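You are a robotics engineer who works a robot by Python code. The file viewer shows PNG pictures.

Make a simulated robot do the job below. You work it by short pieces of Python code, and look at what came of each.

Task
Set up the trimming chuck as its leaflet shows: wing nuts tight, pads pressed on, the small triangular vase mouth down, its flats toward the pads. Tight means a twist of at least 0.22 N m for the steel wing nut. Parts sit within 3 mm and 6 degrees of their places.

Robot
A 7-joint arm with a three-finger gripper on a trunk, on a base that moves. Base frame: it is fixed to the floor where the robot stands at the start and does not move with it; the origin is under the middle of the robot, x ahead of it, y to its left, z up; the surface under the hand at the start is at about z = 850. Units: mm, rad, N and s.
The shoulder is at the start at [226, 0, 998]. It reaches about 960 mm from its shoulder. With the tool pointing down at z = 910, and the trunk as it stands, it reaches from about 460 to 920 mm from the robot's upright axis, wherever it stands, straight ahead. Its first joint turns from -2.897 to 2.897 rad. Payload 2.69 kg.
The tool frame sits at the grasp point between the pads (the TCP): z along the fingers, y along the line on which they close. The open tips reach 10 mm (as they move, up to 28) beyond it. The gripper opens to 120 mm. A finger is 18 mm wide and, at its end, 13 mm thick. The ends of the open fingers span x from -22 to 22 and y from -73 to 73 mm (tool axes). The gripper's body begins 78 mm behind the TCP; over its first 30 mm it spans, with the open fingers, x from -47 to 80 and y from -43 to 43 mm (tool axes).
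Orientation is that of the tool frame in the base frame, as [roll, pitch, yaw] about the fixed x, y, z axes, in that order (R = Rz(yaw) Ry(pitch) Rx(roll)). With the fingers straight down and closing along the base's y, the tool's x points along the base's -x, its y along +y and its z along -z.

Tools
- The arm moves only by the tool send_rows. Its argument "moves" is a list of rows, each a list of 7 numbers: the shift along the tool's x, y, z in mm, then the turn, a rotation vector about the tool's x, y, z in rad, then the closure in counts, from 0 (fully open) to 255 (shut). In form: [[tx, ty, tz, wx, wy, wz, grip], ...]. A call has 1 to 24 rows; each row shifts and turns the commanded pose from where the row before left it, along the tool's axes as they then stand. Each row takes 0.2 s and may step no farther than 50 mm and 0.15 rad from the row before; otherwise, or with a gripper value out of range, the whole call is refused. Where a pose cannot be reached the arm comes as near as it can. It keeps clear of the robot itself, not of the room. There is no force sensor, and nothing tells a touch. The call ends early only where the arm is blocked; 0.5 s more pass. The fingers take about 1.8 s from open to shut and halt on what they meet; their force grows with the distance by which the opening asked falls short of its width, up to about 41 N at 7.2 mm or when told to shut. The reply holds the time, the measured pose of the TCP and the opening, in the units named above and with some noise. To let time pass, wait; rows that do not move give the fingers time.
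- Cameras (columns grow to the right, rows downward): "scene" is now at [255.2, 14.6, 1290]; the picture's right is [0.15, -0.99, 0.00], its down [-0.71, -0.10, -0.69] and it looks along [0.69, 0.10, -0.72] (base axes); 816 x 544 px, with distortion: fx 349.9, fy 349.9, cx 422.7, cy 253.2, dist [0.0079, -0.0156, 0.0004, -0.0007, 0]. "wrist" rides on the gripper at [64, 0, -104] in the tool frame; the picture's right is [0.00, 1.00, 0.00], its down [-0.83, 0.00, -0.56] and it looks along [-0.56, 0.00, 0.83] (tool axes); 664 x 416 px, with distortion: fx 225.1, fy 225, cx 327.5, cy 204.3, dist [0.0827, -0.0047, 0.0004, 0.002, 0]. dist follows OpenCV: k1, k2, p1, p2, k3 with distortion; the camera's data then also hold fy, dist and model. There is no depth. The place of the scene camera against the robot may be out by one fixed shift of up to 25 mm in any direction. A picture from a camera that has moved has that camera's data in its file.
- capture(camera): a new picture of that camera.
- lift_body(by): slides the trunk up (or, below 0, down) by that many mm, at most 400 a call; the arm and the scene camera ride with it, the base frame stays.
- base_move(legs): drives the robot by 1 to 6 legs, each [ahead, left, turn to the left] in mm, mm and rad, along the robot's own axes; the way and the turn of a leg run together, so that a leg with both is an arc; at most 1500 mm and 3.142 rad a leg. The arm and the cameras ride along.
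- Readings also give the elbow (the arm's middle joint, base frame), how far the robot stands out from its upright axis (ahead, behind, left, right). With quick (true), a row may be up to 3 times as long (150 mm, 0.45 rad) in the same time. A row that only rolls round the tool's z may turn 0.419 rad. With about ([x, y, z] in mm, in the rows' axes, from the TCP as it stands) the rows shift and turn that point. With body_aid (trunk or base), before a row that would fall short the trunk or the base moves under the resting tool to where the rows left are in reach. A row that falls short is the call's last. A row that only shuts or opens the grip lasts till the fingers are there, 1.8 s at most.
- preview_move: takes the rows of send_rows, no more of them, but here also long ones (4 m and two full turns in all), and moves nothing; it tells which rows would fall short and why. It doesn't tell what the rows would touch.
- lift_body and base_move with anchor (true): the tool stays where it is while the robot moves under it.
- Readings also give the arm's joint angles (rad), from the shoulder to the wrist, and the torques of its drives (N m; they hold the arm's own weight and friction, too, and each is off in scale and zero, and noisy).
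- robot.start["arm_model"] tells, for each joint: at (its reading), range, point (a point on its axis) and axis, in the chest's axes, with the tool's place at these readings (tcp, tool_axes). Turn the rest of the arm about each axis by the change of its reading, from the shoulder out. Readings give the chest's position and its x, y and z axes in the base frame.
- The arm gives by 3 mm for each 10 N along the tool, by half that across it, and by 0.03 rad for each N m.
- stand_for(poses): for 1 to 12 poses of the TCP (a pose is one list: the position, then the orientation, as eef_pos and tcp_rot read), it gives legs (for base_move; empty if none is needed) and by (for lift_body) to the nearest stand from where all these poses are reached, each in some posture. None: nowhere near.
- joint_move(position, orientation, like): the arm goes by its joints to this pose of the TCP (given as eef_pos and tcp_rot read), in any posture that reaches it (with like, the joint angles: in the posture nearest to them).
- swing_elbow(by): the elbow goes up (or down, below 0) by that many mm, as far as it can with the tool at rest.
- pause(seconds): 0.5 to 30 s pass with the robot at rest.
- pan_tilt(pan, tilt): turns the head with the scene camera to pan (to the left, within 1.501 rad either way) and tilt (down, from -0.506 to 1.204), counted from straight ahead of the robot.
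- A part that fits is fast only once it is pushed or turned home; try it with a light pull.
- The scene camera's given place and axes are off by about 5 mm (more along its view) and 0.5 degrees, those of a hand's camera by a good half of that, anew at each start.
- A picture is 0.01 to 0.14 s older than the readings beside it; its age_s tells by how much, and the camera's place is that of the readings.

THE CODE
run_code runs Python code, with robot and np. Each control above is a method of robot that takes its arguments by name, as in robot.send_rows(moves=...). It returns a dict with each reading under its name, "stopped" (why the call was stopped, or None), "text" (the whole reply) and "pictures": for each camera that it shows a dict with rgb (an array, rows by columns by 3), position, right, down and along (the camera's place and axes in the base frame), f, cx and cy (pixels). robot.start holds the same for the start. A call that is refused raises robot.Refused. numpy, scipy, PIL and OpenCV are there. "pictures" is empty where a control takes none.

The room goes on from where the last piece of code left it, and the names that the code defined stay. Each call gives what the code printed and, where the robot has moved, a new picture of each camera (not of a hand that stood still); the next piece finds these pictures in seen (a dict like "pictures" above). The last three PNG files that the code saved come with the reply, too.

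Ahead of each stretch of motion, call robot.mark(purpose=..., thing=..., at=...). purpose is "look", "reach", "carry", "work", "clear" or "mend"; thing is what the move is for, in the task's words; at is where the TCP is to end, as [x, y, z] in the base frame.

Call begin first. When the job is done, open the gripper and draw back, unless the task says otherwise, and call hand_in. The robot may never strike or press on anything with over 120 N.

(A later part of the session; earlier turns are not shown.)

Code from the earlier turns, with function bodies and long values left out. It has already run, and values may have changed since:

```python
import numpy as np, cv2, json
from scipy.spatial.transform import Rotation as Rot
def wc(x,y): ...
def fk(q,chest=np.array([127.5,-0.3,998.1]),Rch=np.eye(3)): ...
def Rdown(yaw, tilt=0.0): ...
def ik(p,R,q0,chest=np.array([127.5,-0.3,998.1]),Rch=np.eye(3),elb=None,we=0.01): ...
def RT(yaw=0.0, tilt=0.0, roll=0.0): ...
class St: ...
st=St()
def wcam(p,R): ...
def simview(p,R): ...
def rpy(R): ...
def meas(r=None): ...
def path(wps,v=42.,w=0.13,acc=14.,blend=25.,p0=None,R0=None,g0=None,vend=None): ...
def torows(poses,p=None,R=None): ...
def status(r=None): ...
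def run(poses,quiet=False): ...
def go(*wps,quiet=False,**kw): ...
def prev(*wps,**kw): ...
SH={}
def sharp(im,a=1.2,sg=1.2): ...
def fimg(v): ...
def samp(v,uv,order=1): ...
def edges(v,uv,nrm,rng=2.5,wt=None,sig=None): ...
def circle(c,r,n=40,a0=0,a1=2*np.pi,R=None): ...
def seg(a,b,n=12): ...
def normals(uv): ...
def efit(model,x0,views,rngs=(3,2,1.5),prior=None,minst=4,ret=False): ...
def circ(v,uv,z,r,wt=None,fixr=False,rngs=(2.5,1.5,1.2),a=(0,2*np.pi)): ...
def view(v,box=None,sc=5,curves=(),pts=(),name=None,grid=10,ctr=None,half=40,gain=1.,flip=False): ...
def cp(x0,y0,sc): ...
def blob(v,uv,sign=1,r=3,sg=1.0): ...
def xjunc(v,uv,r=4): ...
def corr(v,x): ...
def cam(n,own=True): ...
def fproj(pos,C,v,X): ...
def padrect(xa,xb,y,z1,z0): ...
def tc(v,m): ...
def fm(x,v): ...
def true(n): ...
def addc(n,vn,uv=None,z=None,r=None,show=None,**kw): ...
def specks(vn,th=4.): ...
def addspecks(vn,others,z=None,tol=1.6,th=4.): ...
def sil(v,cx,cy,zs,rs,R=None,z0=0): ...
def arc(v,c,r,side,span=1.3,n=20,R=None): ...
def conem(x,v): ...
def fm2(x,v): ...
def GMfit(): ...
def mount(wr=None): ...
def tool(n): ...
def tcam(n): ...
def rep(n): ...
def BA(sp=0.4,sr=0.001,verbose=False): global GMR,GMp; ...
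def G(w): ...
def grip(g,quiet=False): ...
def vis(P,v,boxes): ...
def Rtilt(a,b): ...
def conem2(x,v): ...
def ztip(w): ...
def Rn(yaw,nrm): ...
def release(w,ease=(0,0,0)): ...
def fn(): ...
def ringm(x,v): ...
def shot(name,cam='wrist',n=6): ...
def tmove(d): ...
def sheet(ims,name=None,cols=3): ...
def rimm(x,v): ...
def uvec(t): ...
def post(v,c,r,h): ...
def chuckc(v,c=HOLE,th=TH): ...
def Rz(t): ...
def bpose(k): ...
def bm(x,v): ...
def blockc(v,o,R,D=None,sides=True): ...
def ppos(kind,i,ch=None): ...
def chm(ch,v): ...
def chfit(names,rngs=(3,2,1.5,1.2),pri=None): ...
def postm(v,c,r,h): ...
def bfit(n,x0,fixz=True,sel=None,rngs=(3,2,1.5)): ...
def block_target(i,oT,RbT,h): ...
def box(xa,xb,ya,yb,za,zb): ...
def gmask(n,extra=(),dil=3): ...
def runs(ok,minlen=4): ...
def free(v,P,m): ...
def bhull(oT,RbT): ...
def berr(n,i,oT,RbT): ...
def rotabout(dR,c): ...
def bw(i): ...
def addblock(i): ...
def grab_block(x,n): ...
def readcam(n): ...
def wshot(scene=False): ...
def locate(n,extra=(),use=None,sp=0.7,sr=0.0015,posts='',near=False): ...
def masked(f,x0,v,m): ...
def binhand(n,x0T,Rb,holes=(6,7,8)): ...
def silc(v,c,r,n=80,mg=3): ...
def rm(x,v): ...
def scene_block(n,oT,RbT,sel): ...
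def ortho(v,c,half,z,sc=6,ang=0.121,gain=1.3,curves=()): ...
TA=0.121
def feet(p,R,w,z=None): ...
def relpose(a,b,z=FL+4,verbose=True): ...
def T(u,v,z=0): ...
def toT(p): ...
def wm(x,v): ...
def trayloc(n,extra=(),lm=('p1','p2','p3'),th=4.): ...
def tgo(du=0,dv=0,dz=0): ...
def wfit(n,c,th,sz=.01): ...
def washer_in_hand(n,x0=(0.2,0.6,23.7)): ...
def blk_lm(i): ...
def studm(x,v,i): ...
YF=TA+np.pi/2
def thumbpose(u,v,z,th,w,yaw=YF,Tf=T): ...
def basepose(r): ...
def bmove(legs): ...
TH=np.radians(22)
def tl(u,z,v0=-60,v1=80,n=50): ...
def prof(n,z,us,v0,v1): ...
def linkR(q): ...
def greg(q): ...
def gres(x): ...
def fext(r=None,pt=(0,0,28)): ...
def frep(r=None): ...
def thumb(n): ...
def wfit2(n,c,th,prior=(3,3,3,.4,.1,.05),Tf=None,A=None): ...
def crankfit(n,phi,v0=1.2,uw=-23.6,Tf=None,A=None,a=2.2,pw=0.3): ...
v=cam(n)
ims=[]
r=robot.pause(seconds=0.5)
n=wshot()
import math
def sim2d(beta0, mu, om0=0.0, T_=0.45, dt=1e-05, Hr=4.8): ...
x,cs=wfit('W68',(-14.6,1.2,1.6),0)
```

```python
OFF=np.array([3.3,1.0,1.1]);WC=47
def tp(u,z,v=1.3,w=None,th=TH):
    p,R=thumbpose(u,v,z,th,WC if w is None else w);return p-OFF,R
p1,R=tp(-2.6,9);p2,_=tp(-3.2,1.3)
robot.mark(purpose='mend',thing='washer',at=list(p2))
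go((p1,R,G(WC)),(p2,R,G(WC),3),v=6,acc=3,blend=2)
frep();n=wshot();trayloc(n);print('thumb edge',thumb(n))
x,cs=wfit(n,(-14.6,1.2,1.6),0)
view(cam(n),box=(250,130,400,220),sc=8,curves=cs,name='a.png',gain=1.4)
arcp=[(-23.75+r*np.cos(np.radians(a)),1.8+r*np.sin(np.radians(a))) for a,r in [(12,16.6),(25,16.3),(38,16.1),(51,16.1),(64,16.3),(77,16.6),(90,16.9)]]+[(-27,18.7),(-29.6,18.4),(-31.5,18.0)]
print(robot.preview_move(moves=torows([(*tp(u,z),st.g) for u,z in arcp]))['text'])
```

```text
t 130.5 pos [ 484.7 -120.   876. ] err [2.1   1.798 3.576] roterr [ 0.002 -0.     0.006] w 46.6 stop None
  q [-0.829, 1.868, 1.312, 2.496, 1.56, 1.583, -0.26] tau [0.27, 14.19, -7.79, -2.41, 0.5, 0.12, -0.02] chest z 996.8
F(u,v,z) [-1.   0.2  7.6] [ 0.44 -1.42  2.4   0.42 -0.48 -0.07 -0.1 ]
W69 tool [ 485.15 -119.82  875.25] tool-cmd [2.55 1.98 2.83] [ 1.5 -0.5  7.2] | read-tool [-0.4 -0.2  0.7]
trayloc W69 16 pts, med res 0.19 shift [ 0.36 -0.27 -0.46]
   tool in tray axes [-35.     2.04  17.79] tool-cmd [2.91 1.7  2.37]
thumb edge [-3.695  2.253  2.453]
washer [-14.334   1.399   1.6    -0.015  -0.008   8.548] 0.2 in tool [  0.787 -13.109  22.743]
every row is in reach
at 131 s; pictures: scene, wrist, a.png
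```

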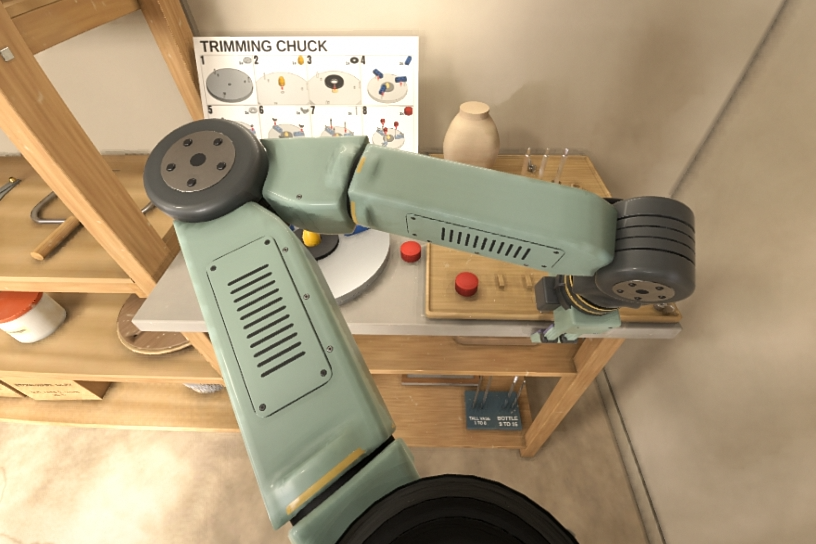

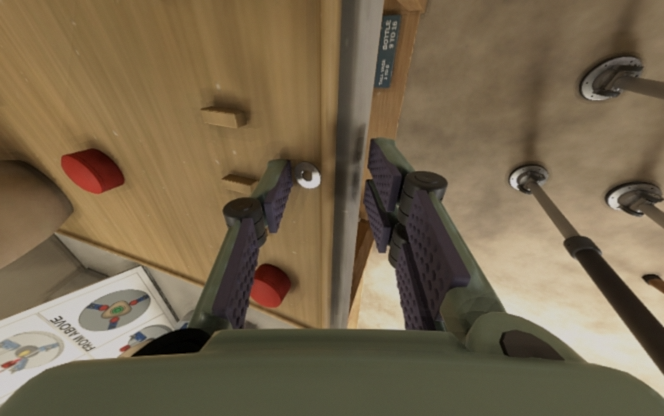

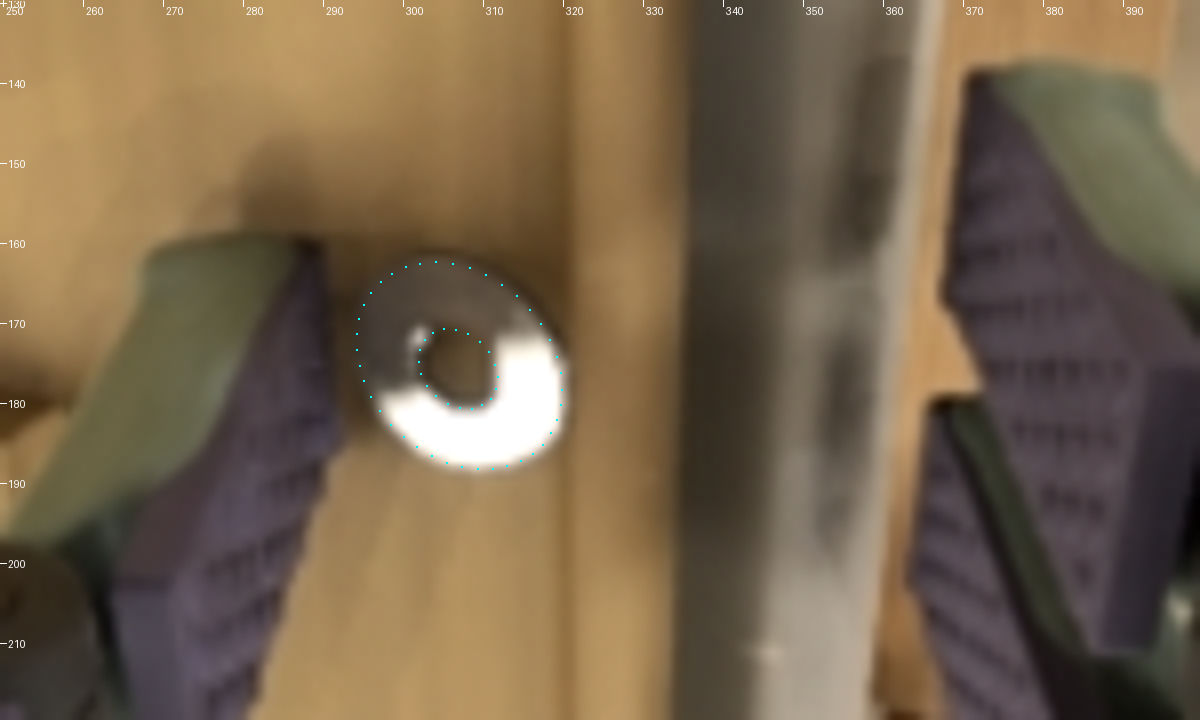

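```python
pts=[(-5.4,1.6),(-6.9,1.7),(-6.9,1.9)]+[(u,z+0.7) for u,z in arcp]
ps=[(*tp(u,z,v=0.8),st.g) for u,z in pts]
robot.mark(purpose='work',thing='washer',at=list(ps[-1][0]))
run(ps);frep()
n=wshot();trayloc(n);print('thumb edge',thumb(n))
view(cam(n),box=(250,120,400,220),sc=8,name='a.png',gain=1.4)
```

```text
t 133.5 pos [ 458.1 -124.4  890. ] err [3.532 1.31  0.176] roterr [0.002 0.001 0.009] w 45.9 stop None
  q [-0.815, 1.897, 1.232, 2.538, 1.473, 1.607, -0.325] tau [0.1, 15.14, -10.04, -3.23, 0.7, 0.3, 0.1] chest z 996.7
F(u,v,z) [ 1.9 -0.5 -2.4] [ 0.27  0.28 -0.5   0.39 -0.25  0.07  0.02]
W70 tool [ 458.56 -125.06  889.93] tool-cmd [3.99 0.65 0.11] [1.  1.4 7.4] | read-tool [-0.5  0.7  0.1]
trayloc W70 15 pts, med res 0.17 shift [-0.34  0.23 -0.28]
   tool in tray axes [-62.66   0.65  32.66] tool-cmd [ 3.65  0.89 -0.17]
thumb edge [-31.693   0.91   17.099]
at 134 s; pictures: scene, wrist, a.png
```

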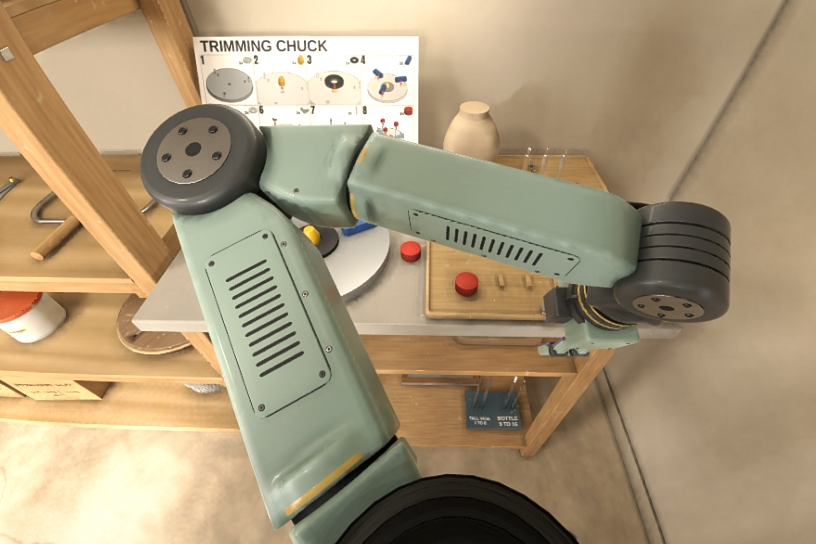

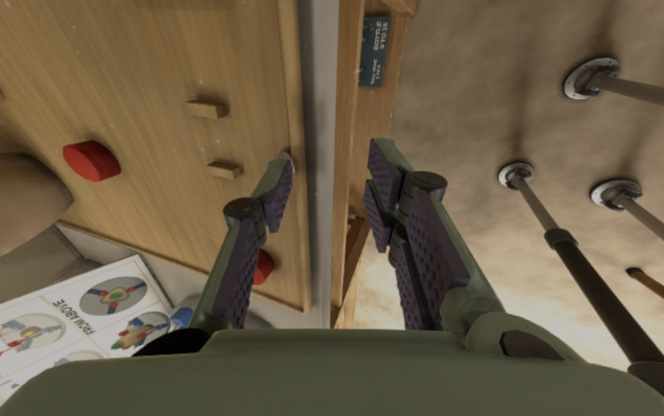

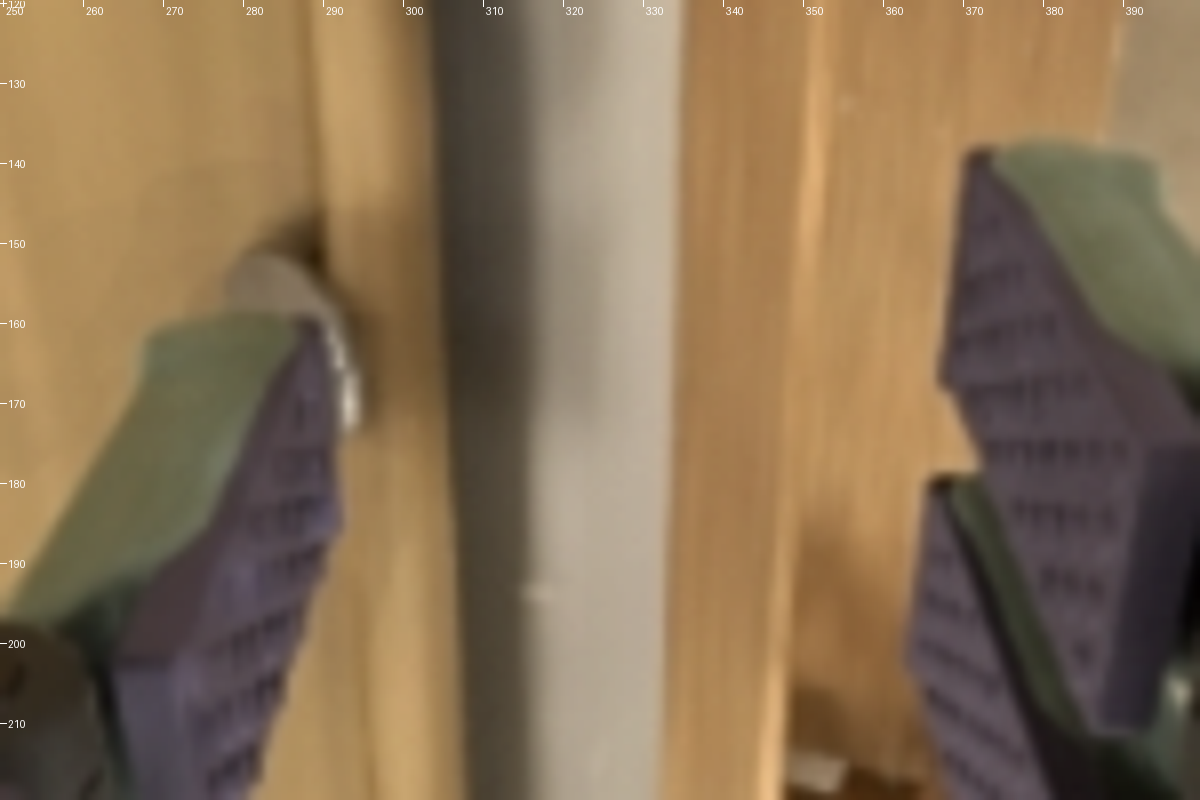

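```python
R=RT(YF);p=T(-26,1.2,46)-np.array([2.5,0.8,0.7])
robot.mark(purpose='reach',thing='washer',at=list(p))
pm,Rm=tp(-28,26,th=np.radians(19))
go((pm,Rm,G(46)),(p,R,G(42)),v=14,acc=6,w=0.09,blend=6)
frep();n=wshot(True);trayloc(n)
a=view(cam(n),box=(270,120,390,210),sc=8,gain=1.4,curves=[(tl(-23.6,4.8,-20,20),1),(tl(-29.6,4.8,-20,20),1)]);b=view(cam('S'+n[1:]),ctr=T(-20,1.5,5),half=25,sc=14)
sheet([a,b],'a.png',2)
```

```text
t 135.6 pos [ 495.5 -121.4  901.9] err [ 3.455 -0.753 -0.4  ] roterr [-0.     0.004  0.004] w 41.3 stop None
  q [-0.803, 1.791, 1.265, 2.19, 1.21, 1.684, 0.003] tau [-0.56, 17.21, -11.69, -2.54, -0.16, 0.08, 0.05] chest z 996.7
F(u,v,z) [ 0.1 -0.4  0.5] [-0.39 -0.54  0.13 -0.15 -0.08  0.08 -0.03]
W71 tool [ 495.84 -121.24  902.53] tool-cmd [ 3.8  -0.59  0.23] [-0.2  3.5  3.9] | read-tool [-0.3 -0.2 -0.6]
trayloc W71 14 pts, med res 0.11 shift [0.82 0.65 0.44]
   tool in tray axes [-23.99   0.21  45.96] tool-cmd [4.62 0.06 0.66]
at 136 s; pictures: scene, wrist, a.png
```

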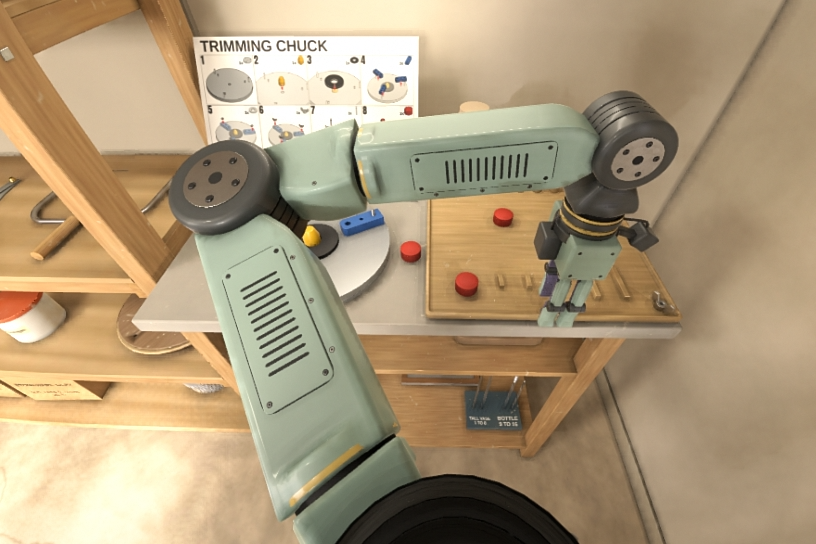

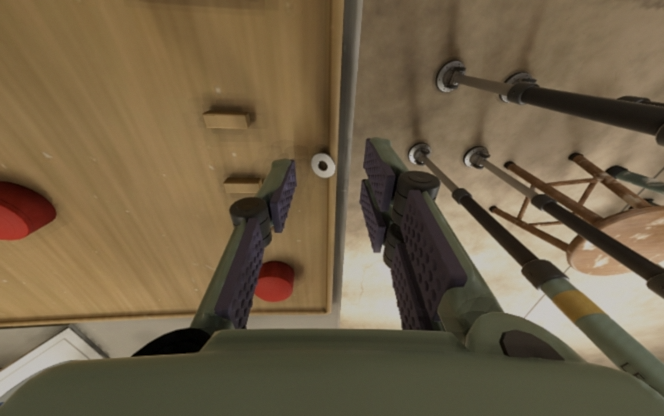

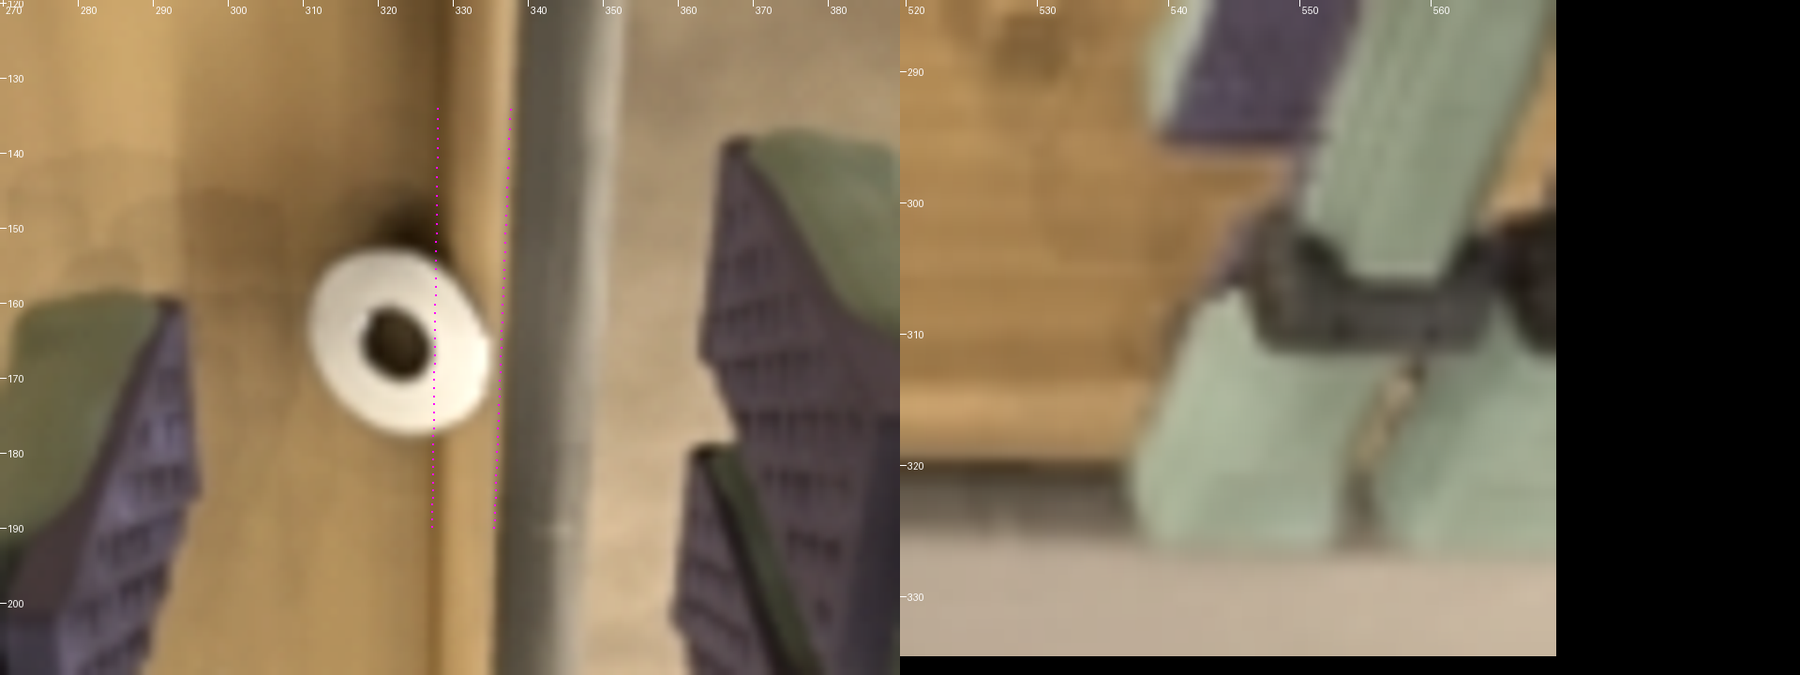

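```python
x,cs=wfit2('W71',(-20,1.2,5),-0.45,prior=(3,3,.5,.3,.05,.1))
ims=[view(cam('W71'),box=(290,135,370,205),sc=5,curves=cs)]
for n in ['W50','W51','W52','W53','W54','W55','W56']:
    p,R=tool(n);print(n,toT(p).round(1),toT(SH[n]['cp']).round(1));ims.append(view(cam(n),box=(290,135,370,205),sc=5,gain=1.3))
x,cs=wfit2('W50',(-20,95,5),-0.45,prior=(3,3,.5,.3,.05,.1))
sheet(ims,'a.png',4)
```

```text
washer [-20.21   0.89   5.13  -0.4   -0.02   8.78] tilt deg -22.9 0.19
W50 [-27.2  96.   44.3] [-27.5  95.6  43.6]
W51 [-27.2  94.9  29.5] [-27.2  95.1  27. ]
W52 [-26.6  95.3  29.6] [-27.2  95.1  27. ]
W53 [-27.   95.1  29. ] [-27.2  95.1  27. ]
W54 [-27.7  95.1  33.5] [-28.8  95.1  32.5]
W55 [-27.7  95.2  33.6] [-28.8  95.1  32.5]
W56 [-26.3  95.3  29.1] [-27.8  95.9  27.2]
washer [-17.73  94.95   4.98  -0.34   0.     8.72] tilt deg -19.6 0.17
at 136 s; pictures: a.png
```

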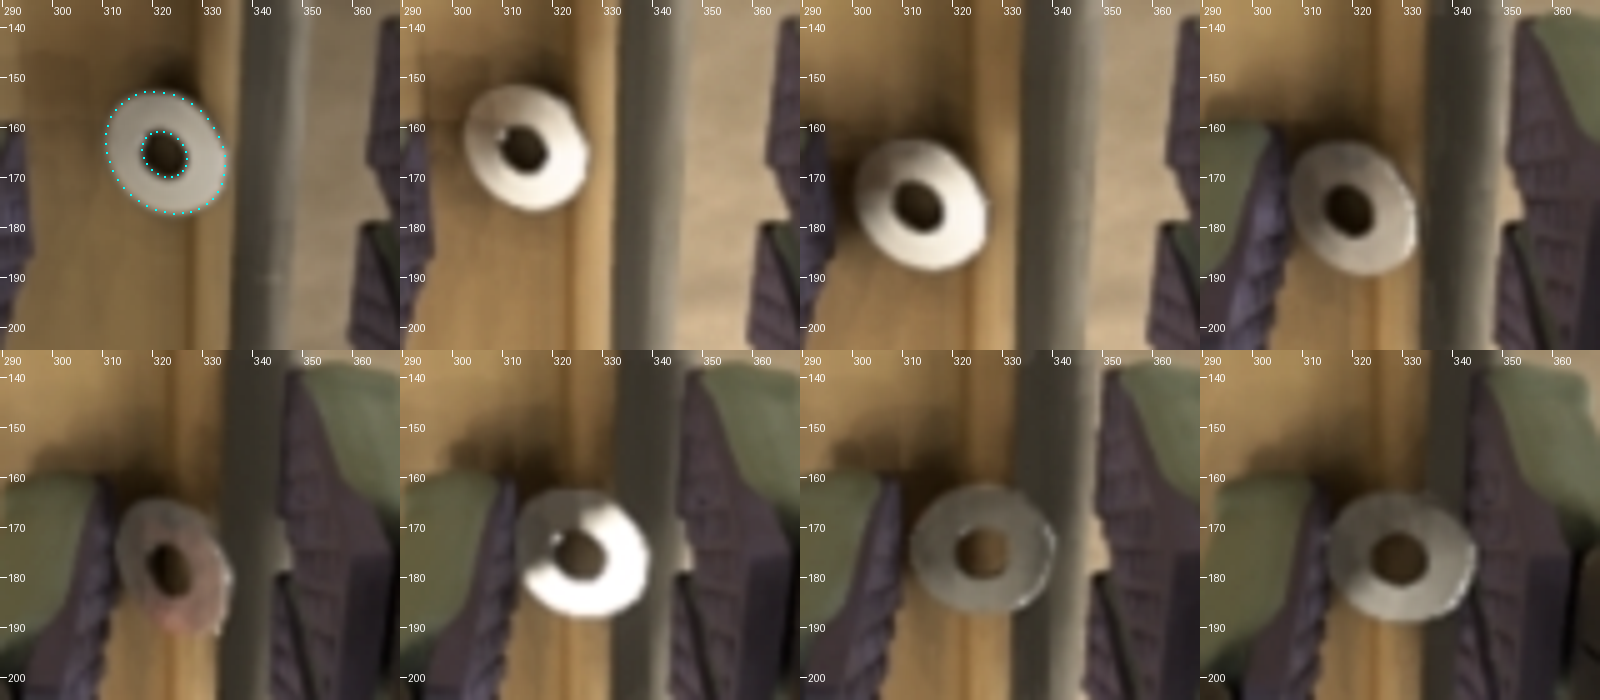

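```python
p=tgo(-3.0,0.7,-18.0)
robot.mark(purpose='reach',thing='washer',at=list(p))
ps=path([(p+[0,0,4],st.R,G(38)),(p,st.R,G(38),2.5)],v=7,acc=3,blend=0)
ps+=[(p,st.R,G(w)) for w in (31,25,20)]
run(ps);frep()
n=wshot();trayloc(n)
x,cs=wfit2(n,(-23,1.2,6.5),-0.65,prior=(3,3,1,.3,.05,.1))
view(cam(n),box=(280,135,380,205),sc=8,curves=cs,gain=1.3,name='a.png')
```

```text
t 138.2 pos [ 493.3 -120.5  885.6] err [ 4.317 -0.186  1.3  ] roterr [-0.    -0.008  0.008] w 19.8 stop None
  q [-0.812, 1.775, 1.297, 2.225, 1.248, 1.656, -0.014] tau [0.2, 16.95, -9.74, -1.88, -0.73, -0.13, 0.1] chest z 996.7
F(u,v,z) [2.1 0.3 4.7] [ 0.37 -0.69  2.02  0.21 -0.67 -0.12  0.02]
W72 tool [ 493.07 -120.43  885.77] tool-cmd [ 4.09 -0.11  1.47] [-0.3 -7.   7.2] | read-tool [ 0.2 -0.1 -0.2]
trayloc W72 8 pts, med res 0.16 shift [0.49 0.53 0.03]
   tool in tray axes [-26.99   1.27  28.8 ] tool-cmd [4.57 0.41 1.5 ]
washer [-23.03   2.68   6.96  -0.94  -0.07  10.57] tilt deg -53.7 1.0
at 138 s; pictures: scene, wrist, a.png
```

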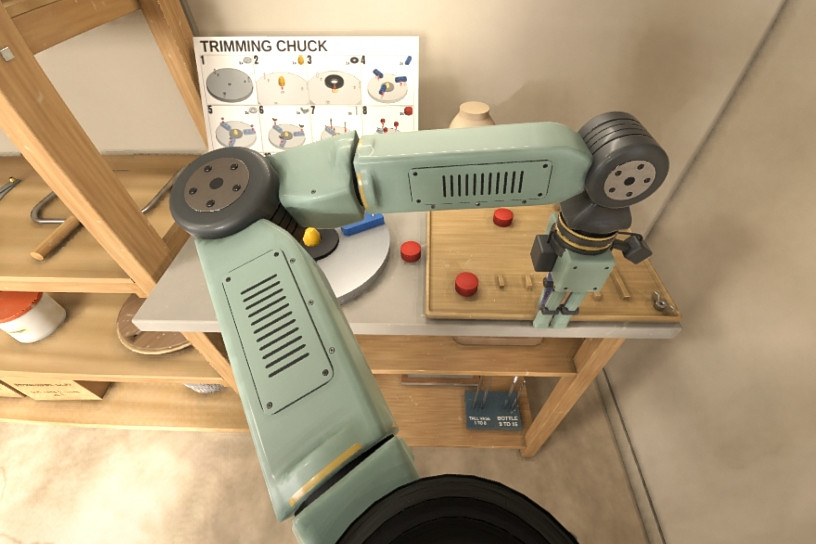

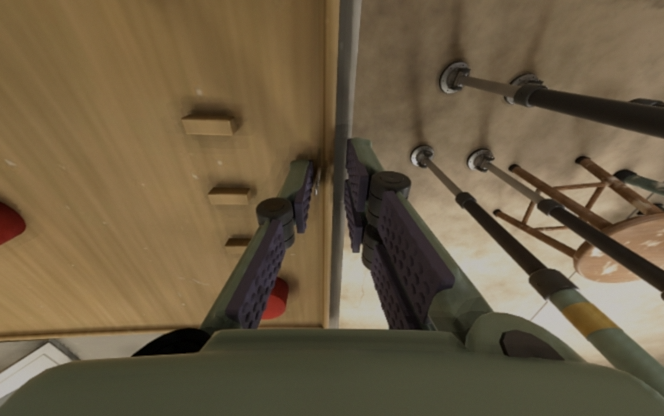

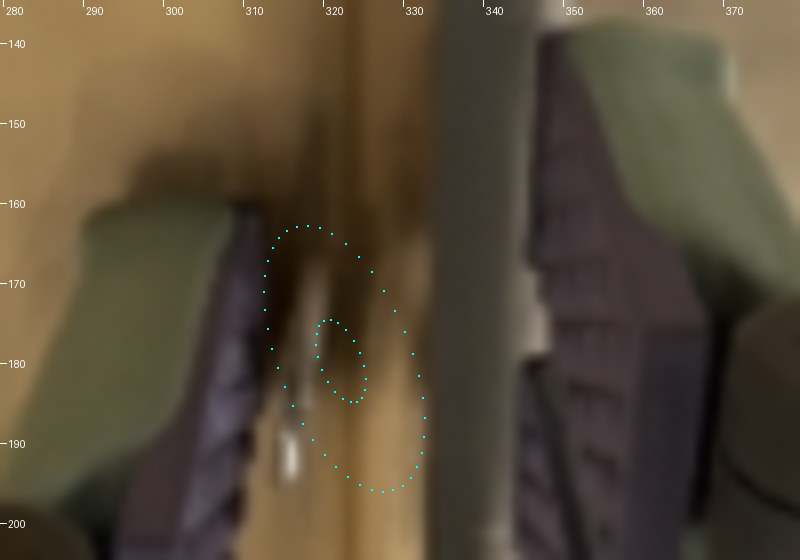

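```python
r=robot.pause(seconds=0.5);st.last=r
n=wshot(True);trayloc(n);v=cam(n)
def wpose(uf,beta,v0=1.2):
    # foot at uf, leaning outward by beta
    R=Rz(TA)@Rot.from_euler('y',np.pi/2-beta).as_matrix();o=T(uf-9*np.sin(beta),v0,9*np.cos(beta));return [circle(o+0.8*R[:,2],9,40,R=R),(circle(o-0.8*R[:,2],9,40,R=R),1)]
ims=[view(v,box=(295,150,345,210),sc=9,gain=1.7)]+[view(v,box=(295,150,345,210),sc=9,gain=1.7,curves=wpose(uf,b)) for uf,b in [(-21,0),(-22.8,-0.2)]]
ims.append(view(cam('S'+n[1:]),ctr=T(-20,1.5,5),half=25,sc=9))
sheet(ims,'a.png',4)
```

```text
W73 tool [ 493.05 -120.42  885.82] tool-cmd [ 4.07 -0.11  1.52] [-0.9 -5.4  7.2] | read-tool [ 0.2 -0.1 -0.1]
trayloc W73 8 pts, med res 0.15 shift [0.48 0.46 0.23]
   tool in tray axes [-27.02   1.21  29.05] tool-cmd [4.55 0.36 1.75]
at 139 s; pictures: scene, wrist, a.png
```

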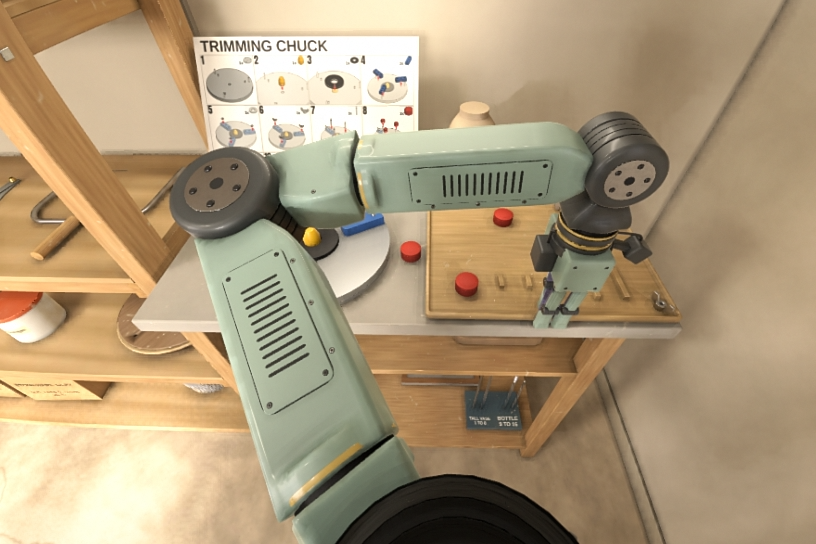

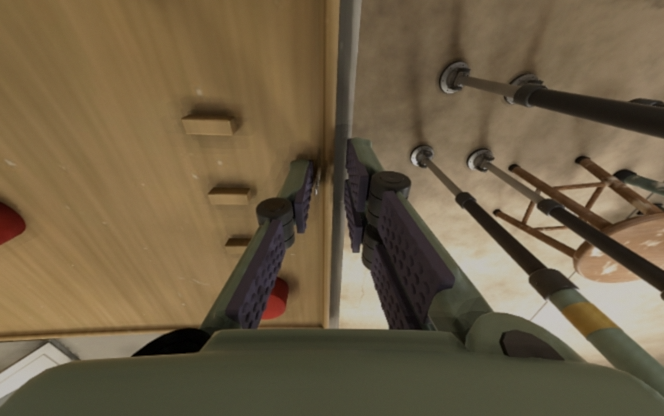

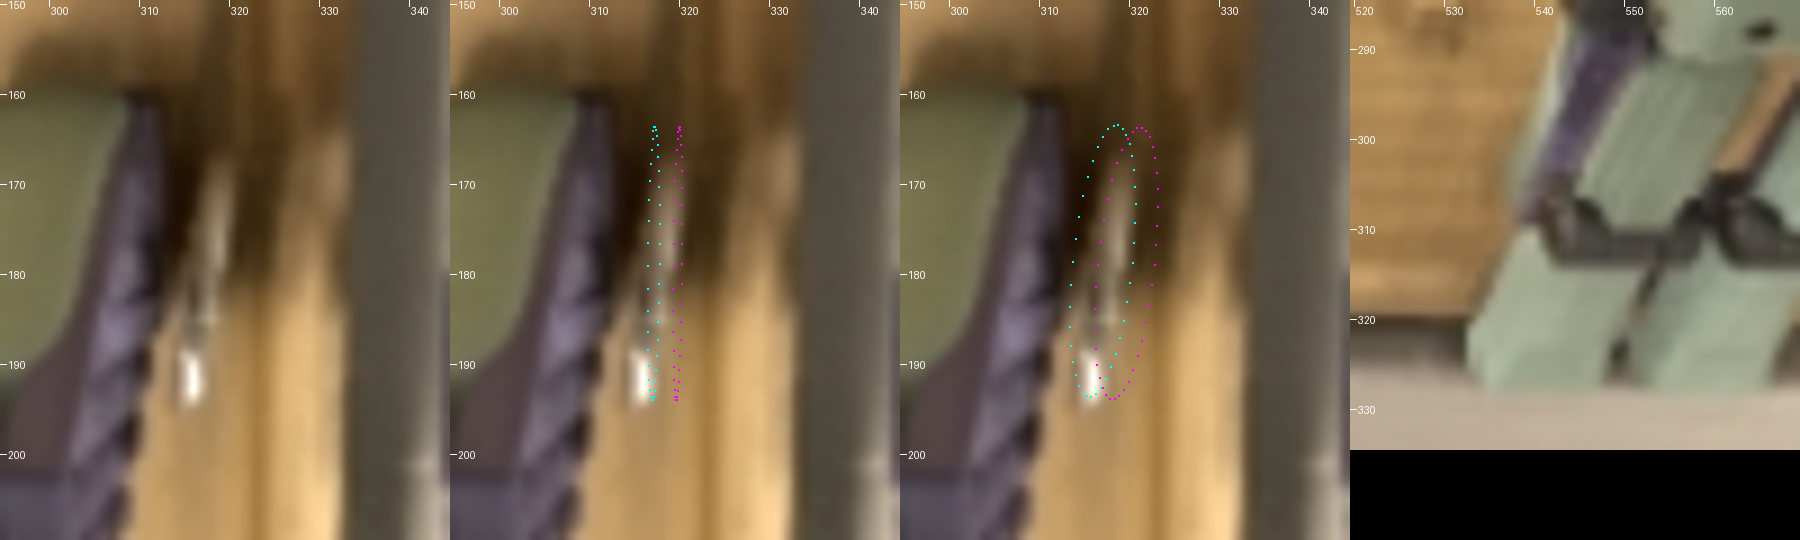

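```python
p=tgo(-6.5,0,11.2)
robot.mark(purpose='work',thing='washer',at=list(p))
go((tgo(0,0,11.2),st.R,st.g),(p,st.R,st.g,1.8),v=5,acc=3,blend=2)
n=wshot();trayloc(n)
view(cam(n),box=(280,135,380,205),sc=8,gain=1.3,name='a.png',curves=[(tl(-23.6,4.8,-20,20),1),(tl(-29.6,4.8,-20,20),1)])
```

```text
t 140.4 pos [ 485.9 -122.2  896.3] err [ 3.37  -1.101  0.8  ] roterr [-0.002  0.     0.007] w 19.8 stop None
  q [-0.813, 1.787, 1.269, 2.231, 1.216, 1.667, -0.024] tau [-0.37, 17.99, -11.82, -2.57, -0.17, 0.01, 0.09] chest z 996.7
W74 tool [ 486.52 -122.02  896.53] tool-cmd [ 3.99 -0.92  1.03] [-2.2 -0.9  6.5] | read-tool [-0.6 -0.2 -0.2]
trayloc W74 9 pts, med res 0.13 shift [ 0.51  1.17 -0.02]
   tool in tray axes [-33.59   1.11  39.5 ] tool-cmd [4.49 0.25 1.  ]
at 140 s; pictures: scene, wrist, a.png
```

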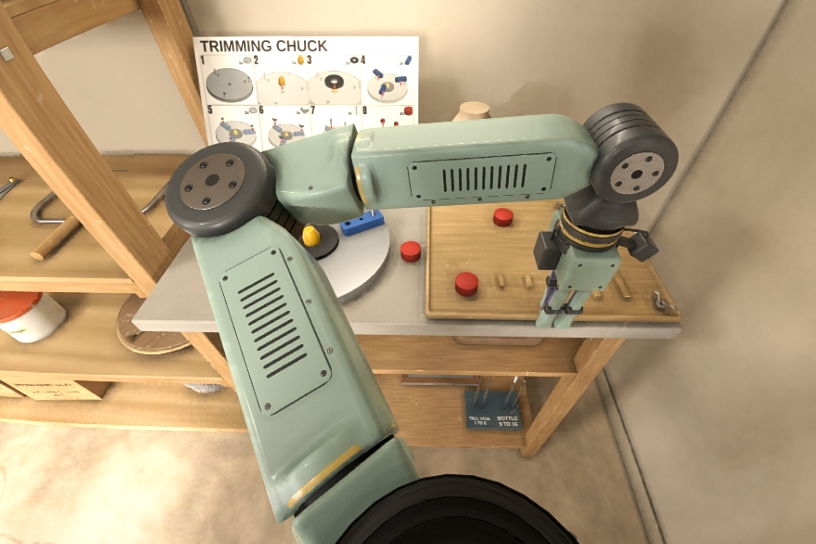

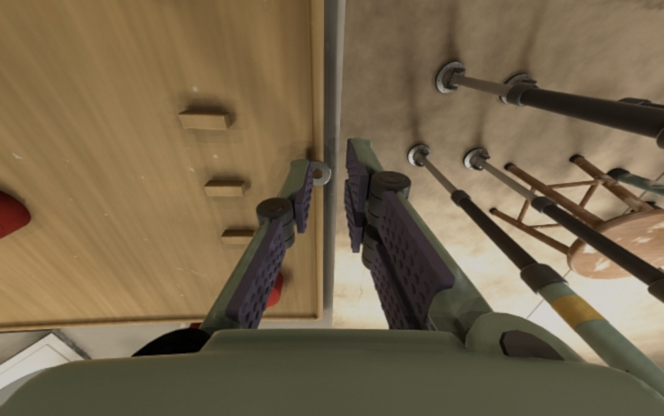

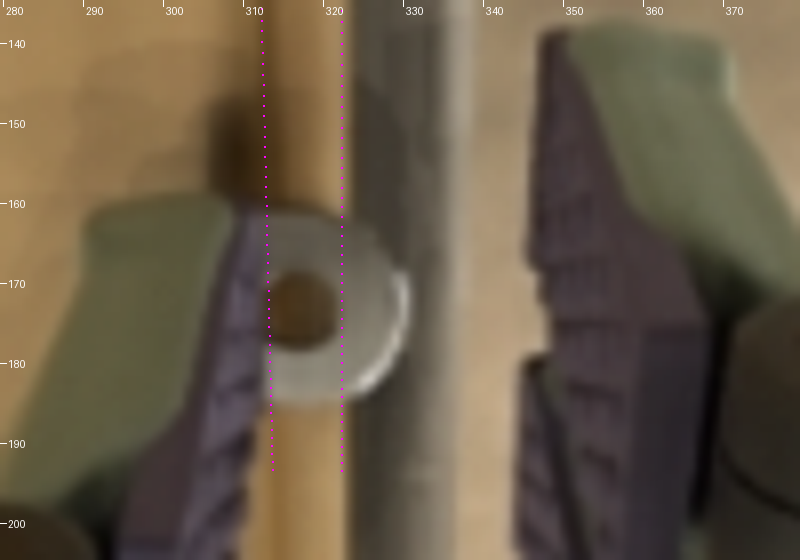

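```python
v=cam('W74')
f=lambda x,v:[(circle(T(x[0],x[1],6.4),8.8,24,TA+np.pi/2+0.15,TA+3*np.pi/2-0.15),None),(circle(T(x[0],x[1],6.4),3.3,16,TA+1.0,TA+2*np.pi-1.0),None)]
x,rms=efit(f,[-26,2],[v],(3,2,1.5));print(x,rms)
tl0=toT(tool('W74')[0]);du,dv=x[0]+0.5-tl0[0],x[1]-tl0[1]
p=tgo(du+0.3,dv,27.9-tl0[2]+0.2);print(du,dv)
robot.mark(purpose='reach',thing='washer',at=list(p))
go((tgo(du+0.3,dv,0),st.R,G(27)),(p,st.R,G(27),3),v=5,acc=3,blend=1.5)
frep();n=wshot();trayloc(n)
x,cs=wfit(n,(x[0],x[1],6.4),0)
view(cam(n),box=(280,135,380,205),sc=8,gain=1.3,name='a.png',curves=cs)
```

```text
[-26.306   3.974] 0.3104267591889585
7.7834238645600315 2.8604594109876595
t 142.1 pos [ 493.3 -117.6  886.7] err [ 3.091 -0.316  2.605] roterr [-0.003 -0.002  0.007] w 26.6 stop None
  q [-0.822, 1.772, 1.295, 2.227, 1.246, 1.656, -0.005] tau [-1.31, 16.4, -9.17, -1.89, -0.04, 0.54, 0.12] chest z 996.8
F(u,v,z) [-0.4 -2.2  6.9] [-1.14 -1.22  2.58  0.19  0.03  0.55  0.04]
W75 tool [ 493.51 -117.27  886.36] tool-cmd [3.3  0.01 2.26] [-3.6 -3.   6.5] | read-tool [-0.2 -0.3  0.3]
trayloc W75 9 pts, med res 0.2 shift [0.32 0.27 0.27]
   tool in tray axes [-26.37   4.11  29.63] tool-cmd [3.62 0.28 2.53]
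washer [-26.068   3.777   6.4     0.044  -0.01    8.983] 0.27 in tool [ 0.248 -0.242 23.231]
at 142 s; pictures: scene, wrist, a.png
```

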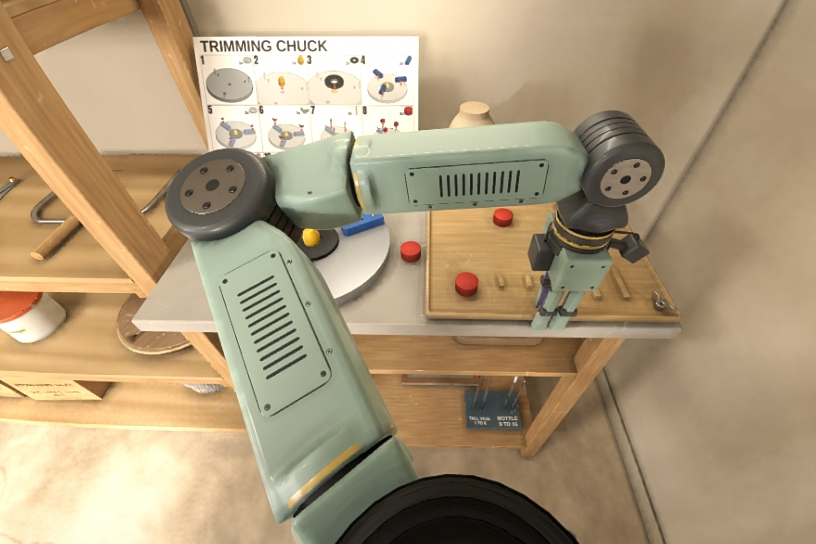

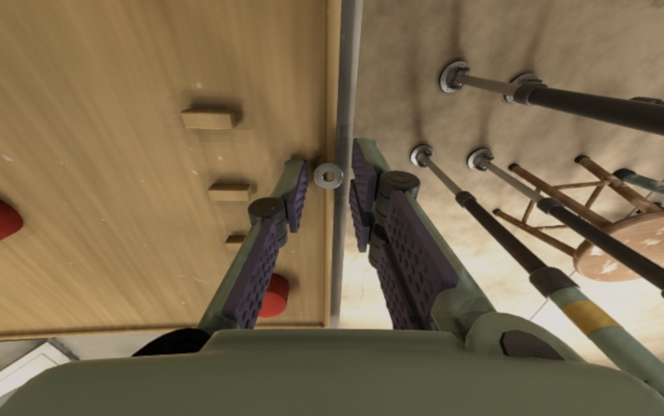

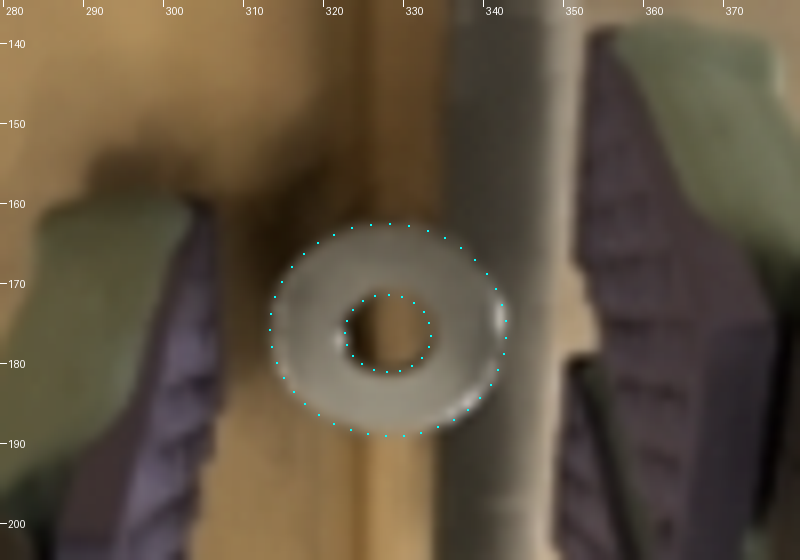

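```python
robot.mark(purpose='reach',thing='washer',at=list(st.p))
p=tgo(0,0,0.8)
run([(p,st.R,st.g),(p,st.R,223)]);frep()
robot.mark(purpose='carry',thing='washer',at=list(p+[0,0,30]))
go((p+[0,0,30],st.R,223),v=12,acc=4)
n=wshot();x,im=washer_in_hand(n);im.save('a.png');print(x)
```

```text
t 143.0 pos [ 493.  -116.5  886.5] err [2.791 0.784 1.605] roterr [-0.     0.001  0.007] w 17.7 stop None
  q [-0.824, 1.773, 1.295, 2.229, 1.244, 1.66, -0.003] tau [0.5, 18.22, -11.51, -2.32, -0.27, -0.04, 0.1] chest z 996.6
F(u,v,z) [ 0.7  0.3 -0.6] [ 0.67  0.62  0.22 -0.23 -0.2  -0.04  0.02]
t 144.5 pos [ 491.7 -116.5  915. ] err [1.491 0.784 0.105] roterr [-0.     0.001  0.007] w 17.7 stop None
  q [-0.82, 1.808, 1.232, 2.194, 1.18, 1.696, 0.005] tau [-0.31, 17.8, -11.64, -2.83, -0.19, 0.05, 0.13] chest z 996.7
W76 tool [ 492.68 -116.38  914.84] tool-cmd [ 2.48  0.9  -0.05] [-0.9 -1.4  5.6] | read-tool [-1.  -0.1  0.2]
washer in hand [ 1.181  0.594 23.7   -0.03   0.09   9.407  3.489] 0.37
[ 1.181  0.594 23.7   -0.03   0.09   9.407  3.489]
at 145 s; pictures: scene, wrist, a.png
```

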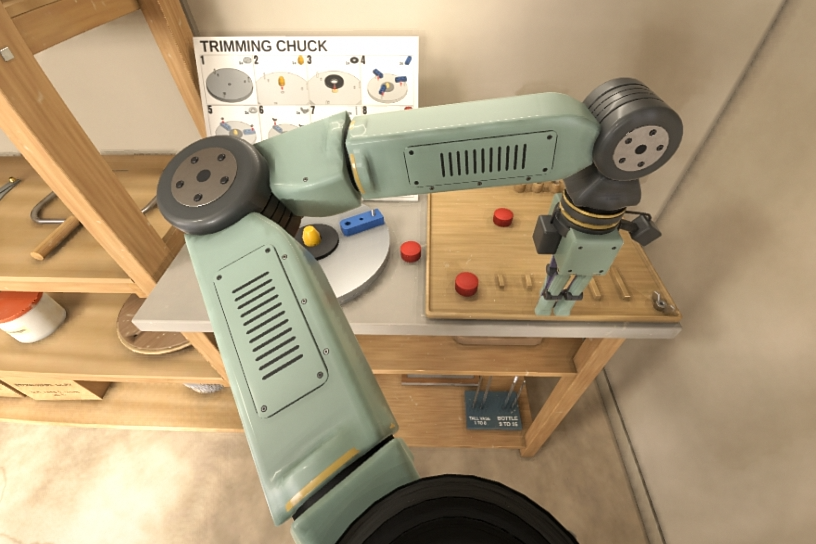

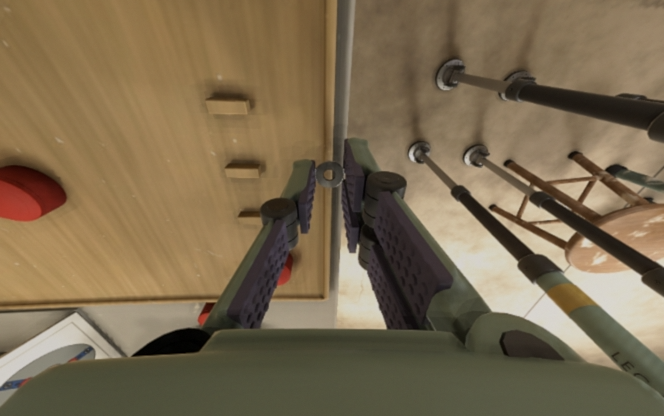

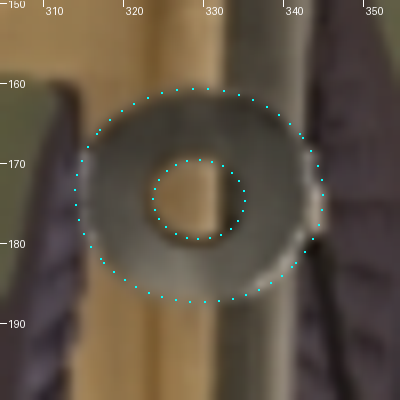

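```python
ims=[]
for n in ['W56','W57','W58','W59','W76']:
    x,im=washer_in_hand(n);ims.append(im)
ims+= [view(SH[n],(305,150,355,200),8,gain=1.8) for n in ['W56','W57','W58','W59','W76']]
sheet(ims,'a.png',5)
```

```text
washer in hand [-0.129  0.583 23.7   -0.171  0.08   9.174  3.664] 0.23
washer in hand [-0.095  0.407 23.7   -0.195  0.106  9.368  3.939] 0.37
washer in hand [ 0.143  0.54  23.7   -0.074 -0.014  8.772  3.459] 0.44
washer in hand [ 0.169  0.606 23.7   -0.083  0.06   9.296  2.862] 0.44
washer in hand [ 1.181  0.594 23.7   -0.03   0.09   9.407  3.489] 0.37
at 145 s; pictures: a.png
```

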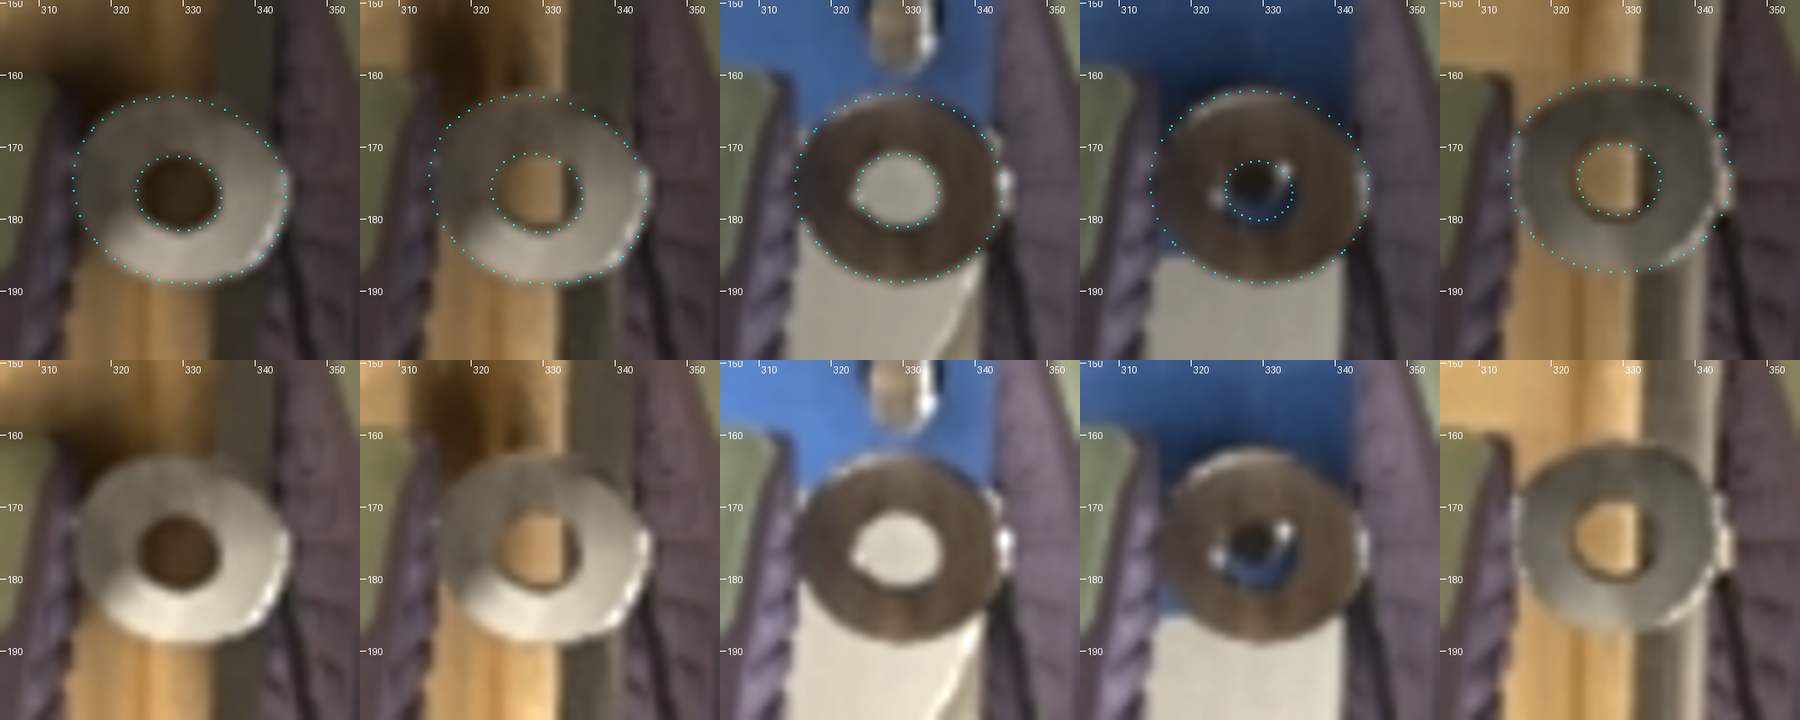

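```python
ims=[view(cam(n),box=(0,0,664,416),sc=1.35,curves=[(circle([-75,0,0],306,150),0),(circle([30,-110,0],306,150),1)],grid=50) for n in ['W76','W70']]
ims.append(view(cam('S62'),box=(150,130,816,544),sc=1.35,curves=[(circle([30,-110,0],306,150),1)],grid=50))
sheet(ims,'a.png',2)
ch=np.array([126+30,-110.6,997.]);q0=np.array(st.last['joint angles'])
def chk(name,p,R,q=q0):
    q,e,er,el=ik(np.array(p,float),R,q,chest=ch);print(name,q.round(2),round(e,1),round(er,3),el.round(0));return q
Rr=RT(TA+np.pi,0,-TH)
chk('w3 start',T(268,-130,2)-Rr@np.array([0,-42.5,20.7]),Rr)
chk('w3 end',T(268,-203,19)-Rr@np.array([0,-42.5,20.7]),Rr)
chk('p1',[531,1,885],RT(0.8));chk('n1',[529,-285,890],RT(0.8));chk('n3',[892,-125,890],RT(0.8));chk('s2',ppos('s',2)+[0,0,50],RT(1.0));chk('s0',ppos('s',0)+[0,0,50],RT(1.0));chk('vase',[840,13,1000],RT(0.3));chk('cap on vase',[582,271,1100],RT(0.8))
```

```text
w3 start [-0.25  1.82  1.68  1.3   1.46  1.89 -1.13] 0.0 0.0 [ 603.  -58. 1083.]
w3 end [-0.03  1.81  1.68  1.05  1.48  1.94 -1.1 ] 0.0 0.0 [ 608. -135. 1078.]
p1 [-1.49  1.42  1.08  2.42  1.29  2.01  1.39] 0.0 0.0 [317. 244. 959.]
n1 [-0.62  1.71  1.22  2.33  1.22  1.72  0.58] 0.0 0.0 [ 563.   69. 1060.]
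n3 [-0.54  1.74  1.47  1.11  1.46  1.74  1.76] 0.0 0.0 [ 577.   42. 1062.]
s2 [-1.53  1.75  1.38  1.2   1.47  1.81  2.44] 0.0 0.0 [ 305.  241. 1067.]
s0 [-1.98  1.53  1.11  1.98  1.41  2.01  2.11] 0.0 0.0 [ 142.  233. 1000.]
vase [-0.81  1.85  1.31  1.15  1.41  1.92  2.43] 0.0 0.0 [ 518.  114. 1106.]
cap on vase [-1.64  2.04  1.19  1.35  1.15  2.01  2.44] 0.0 0.0 [ 267.  207. 1170.]
at 145 s; pictures: a.png
```

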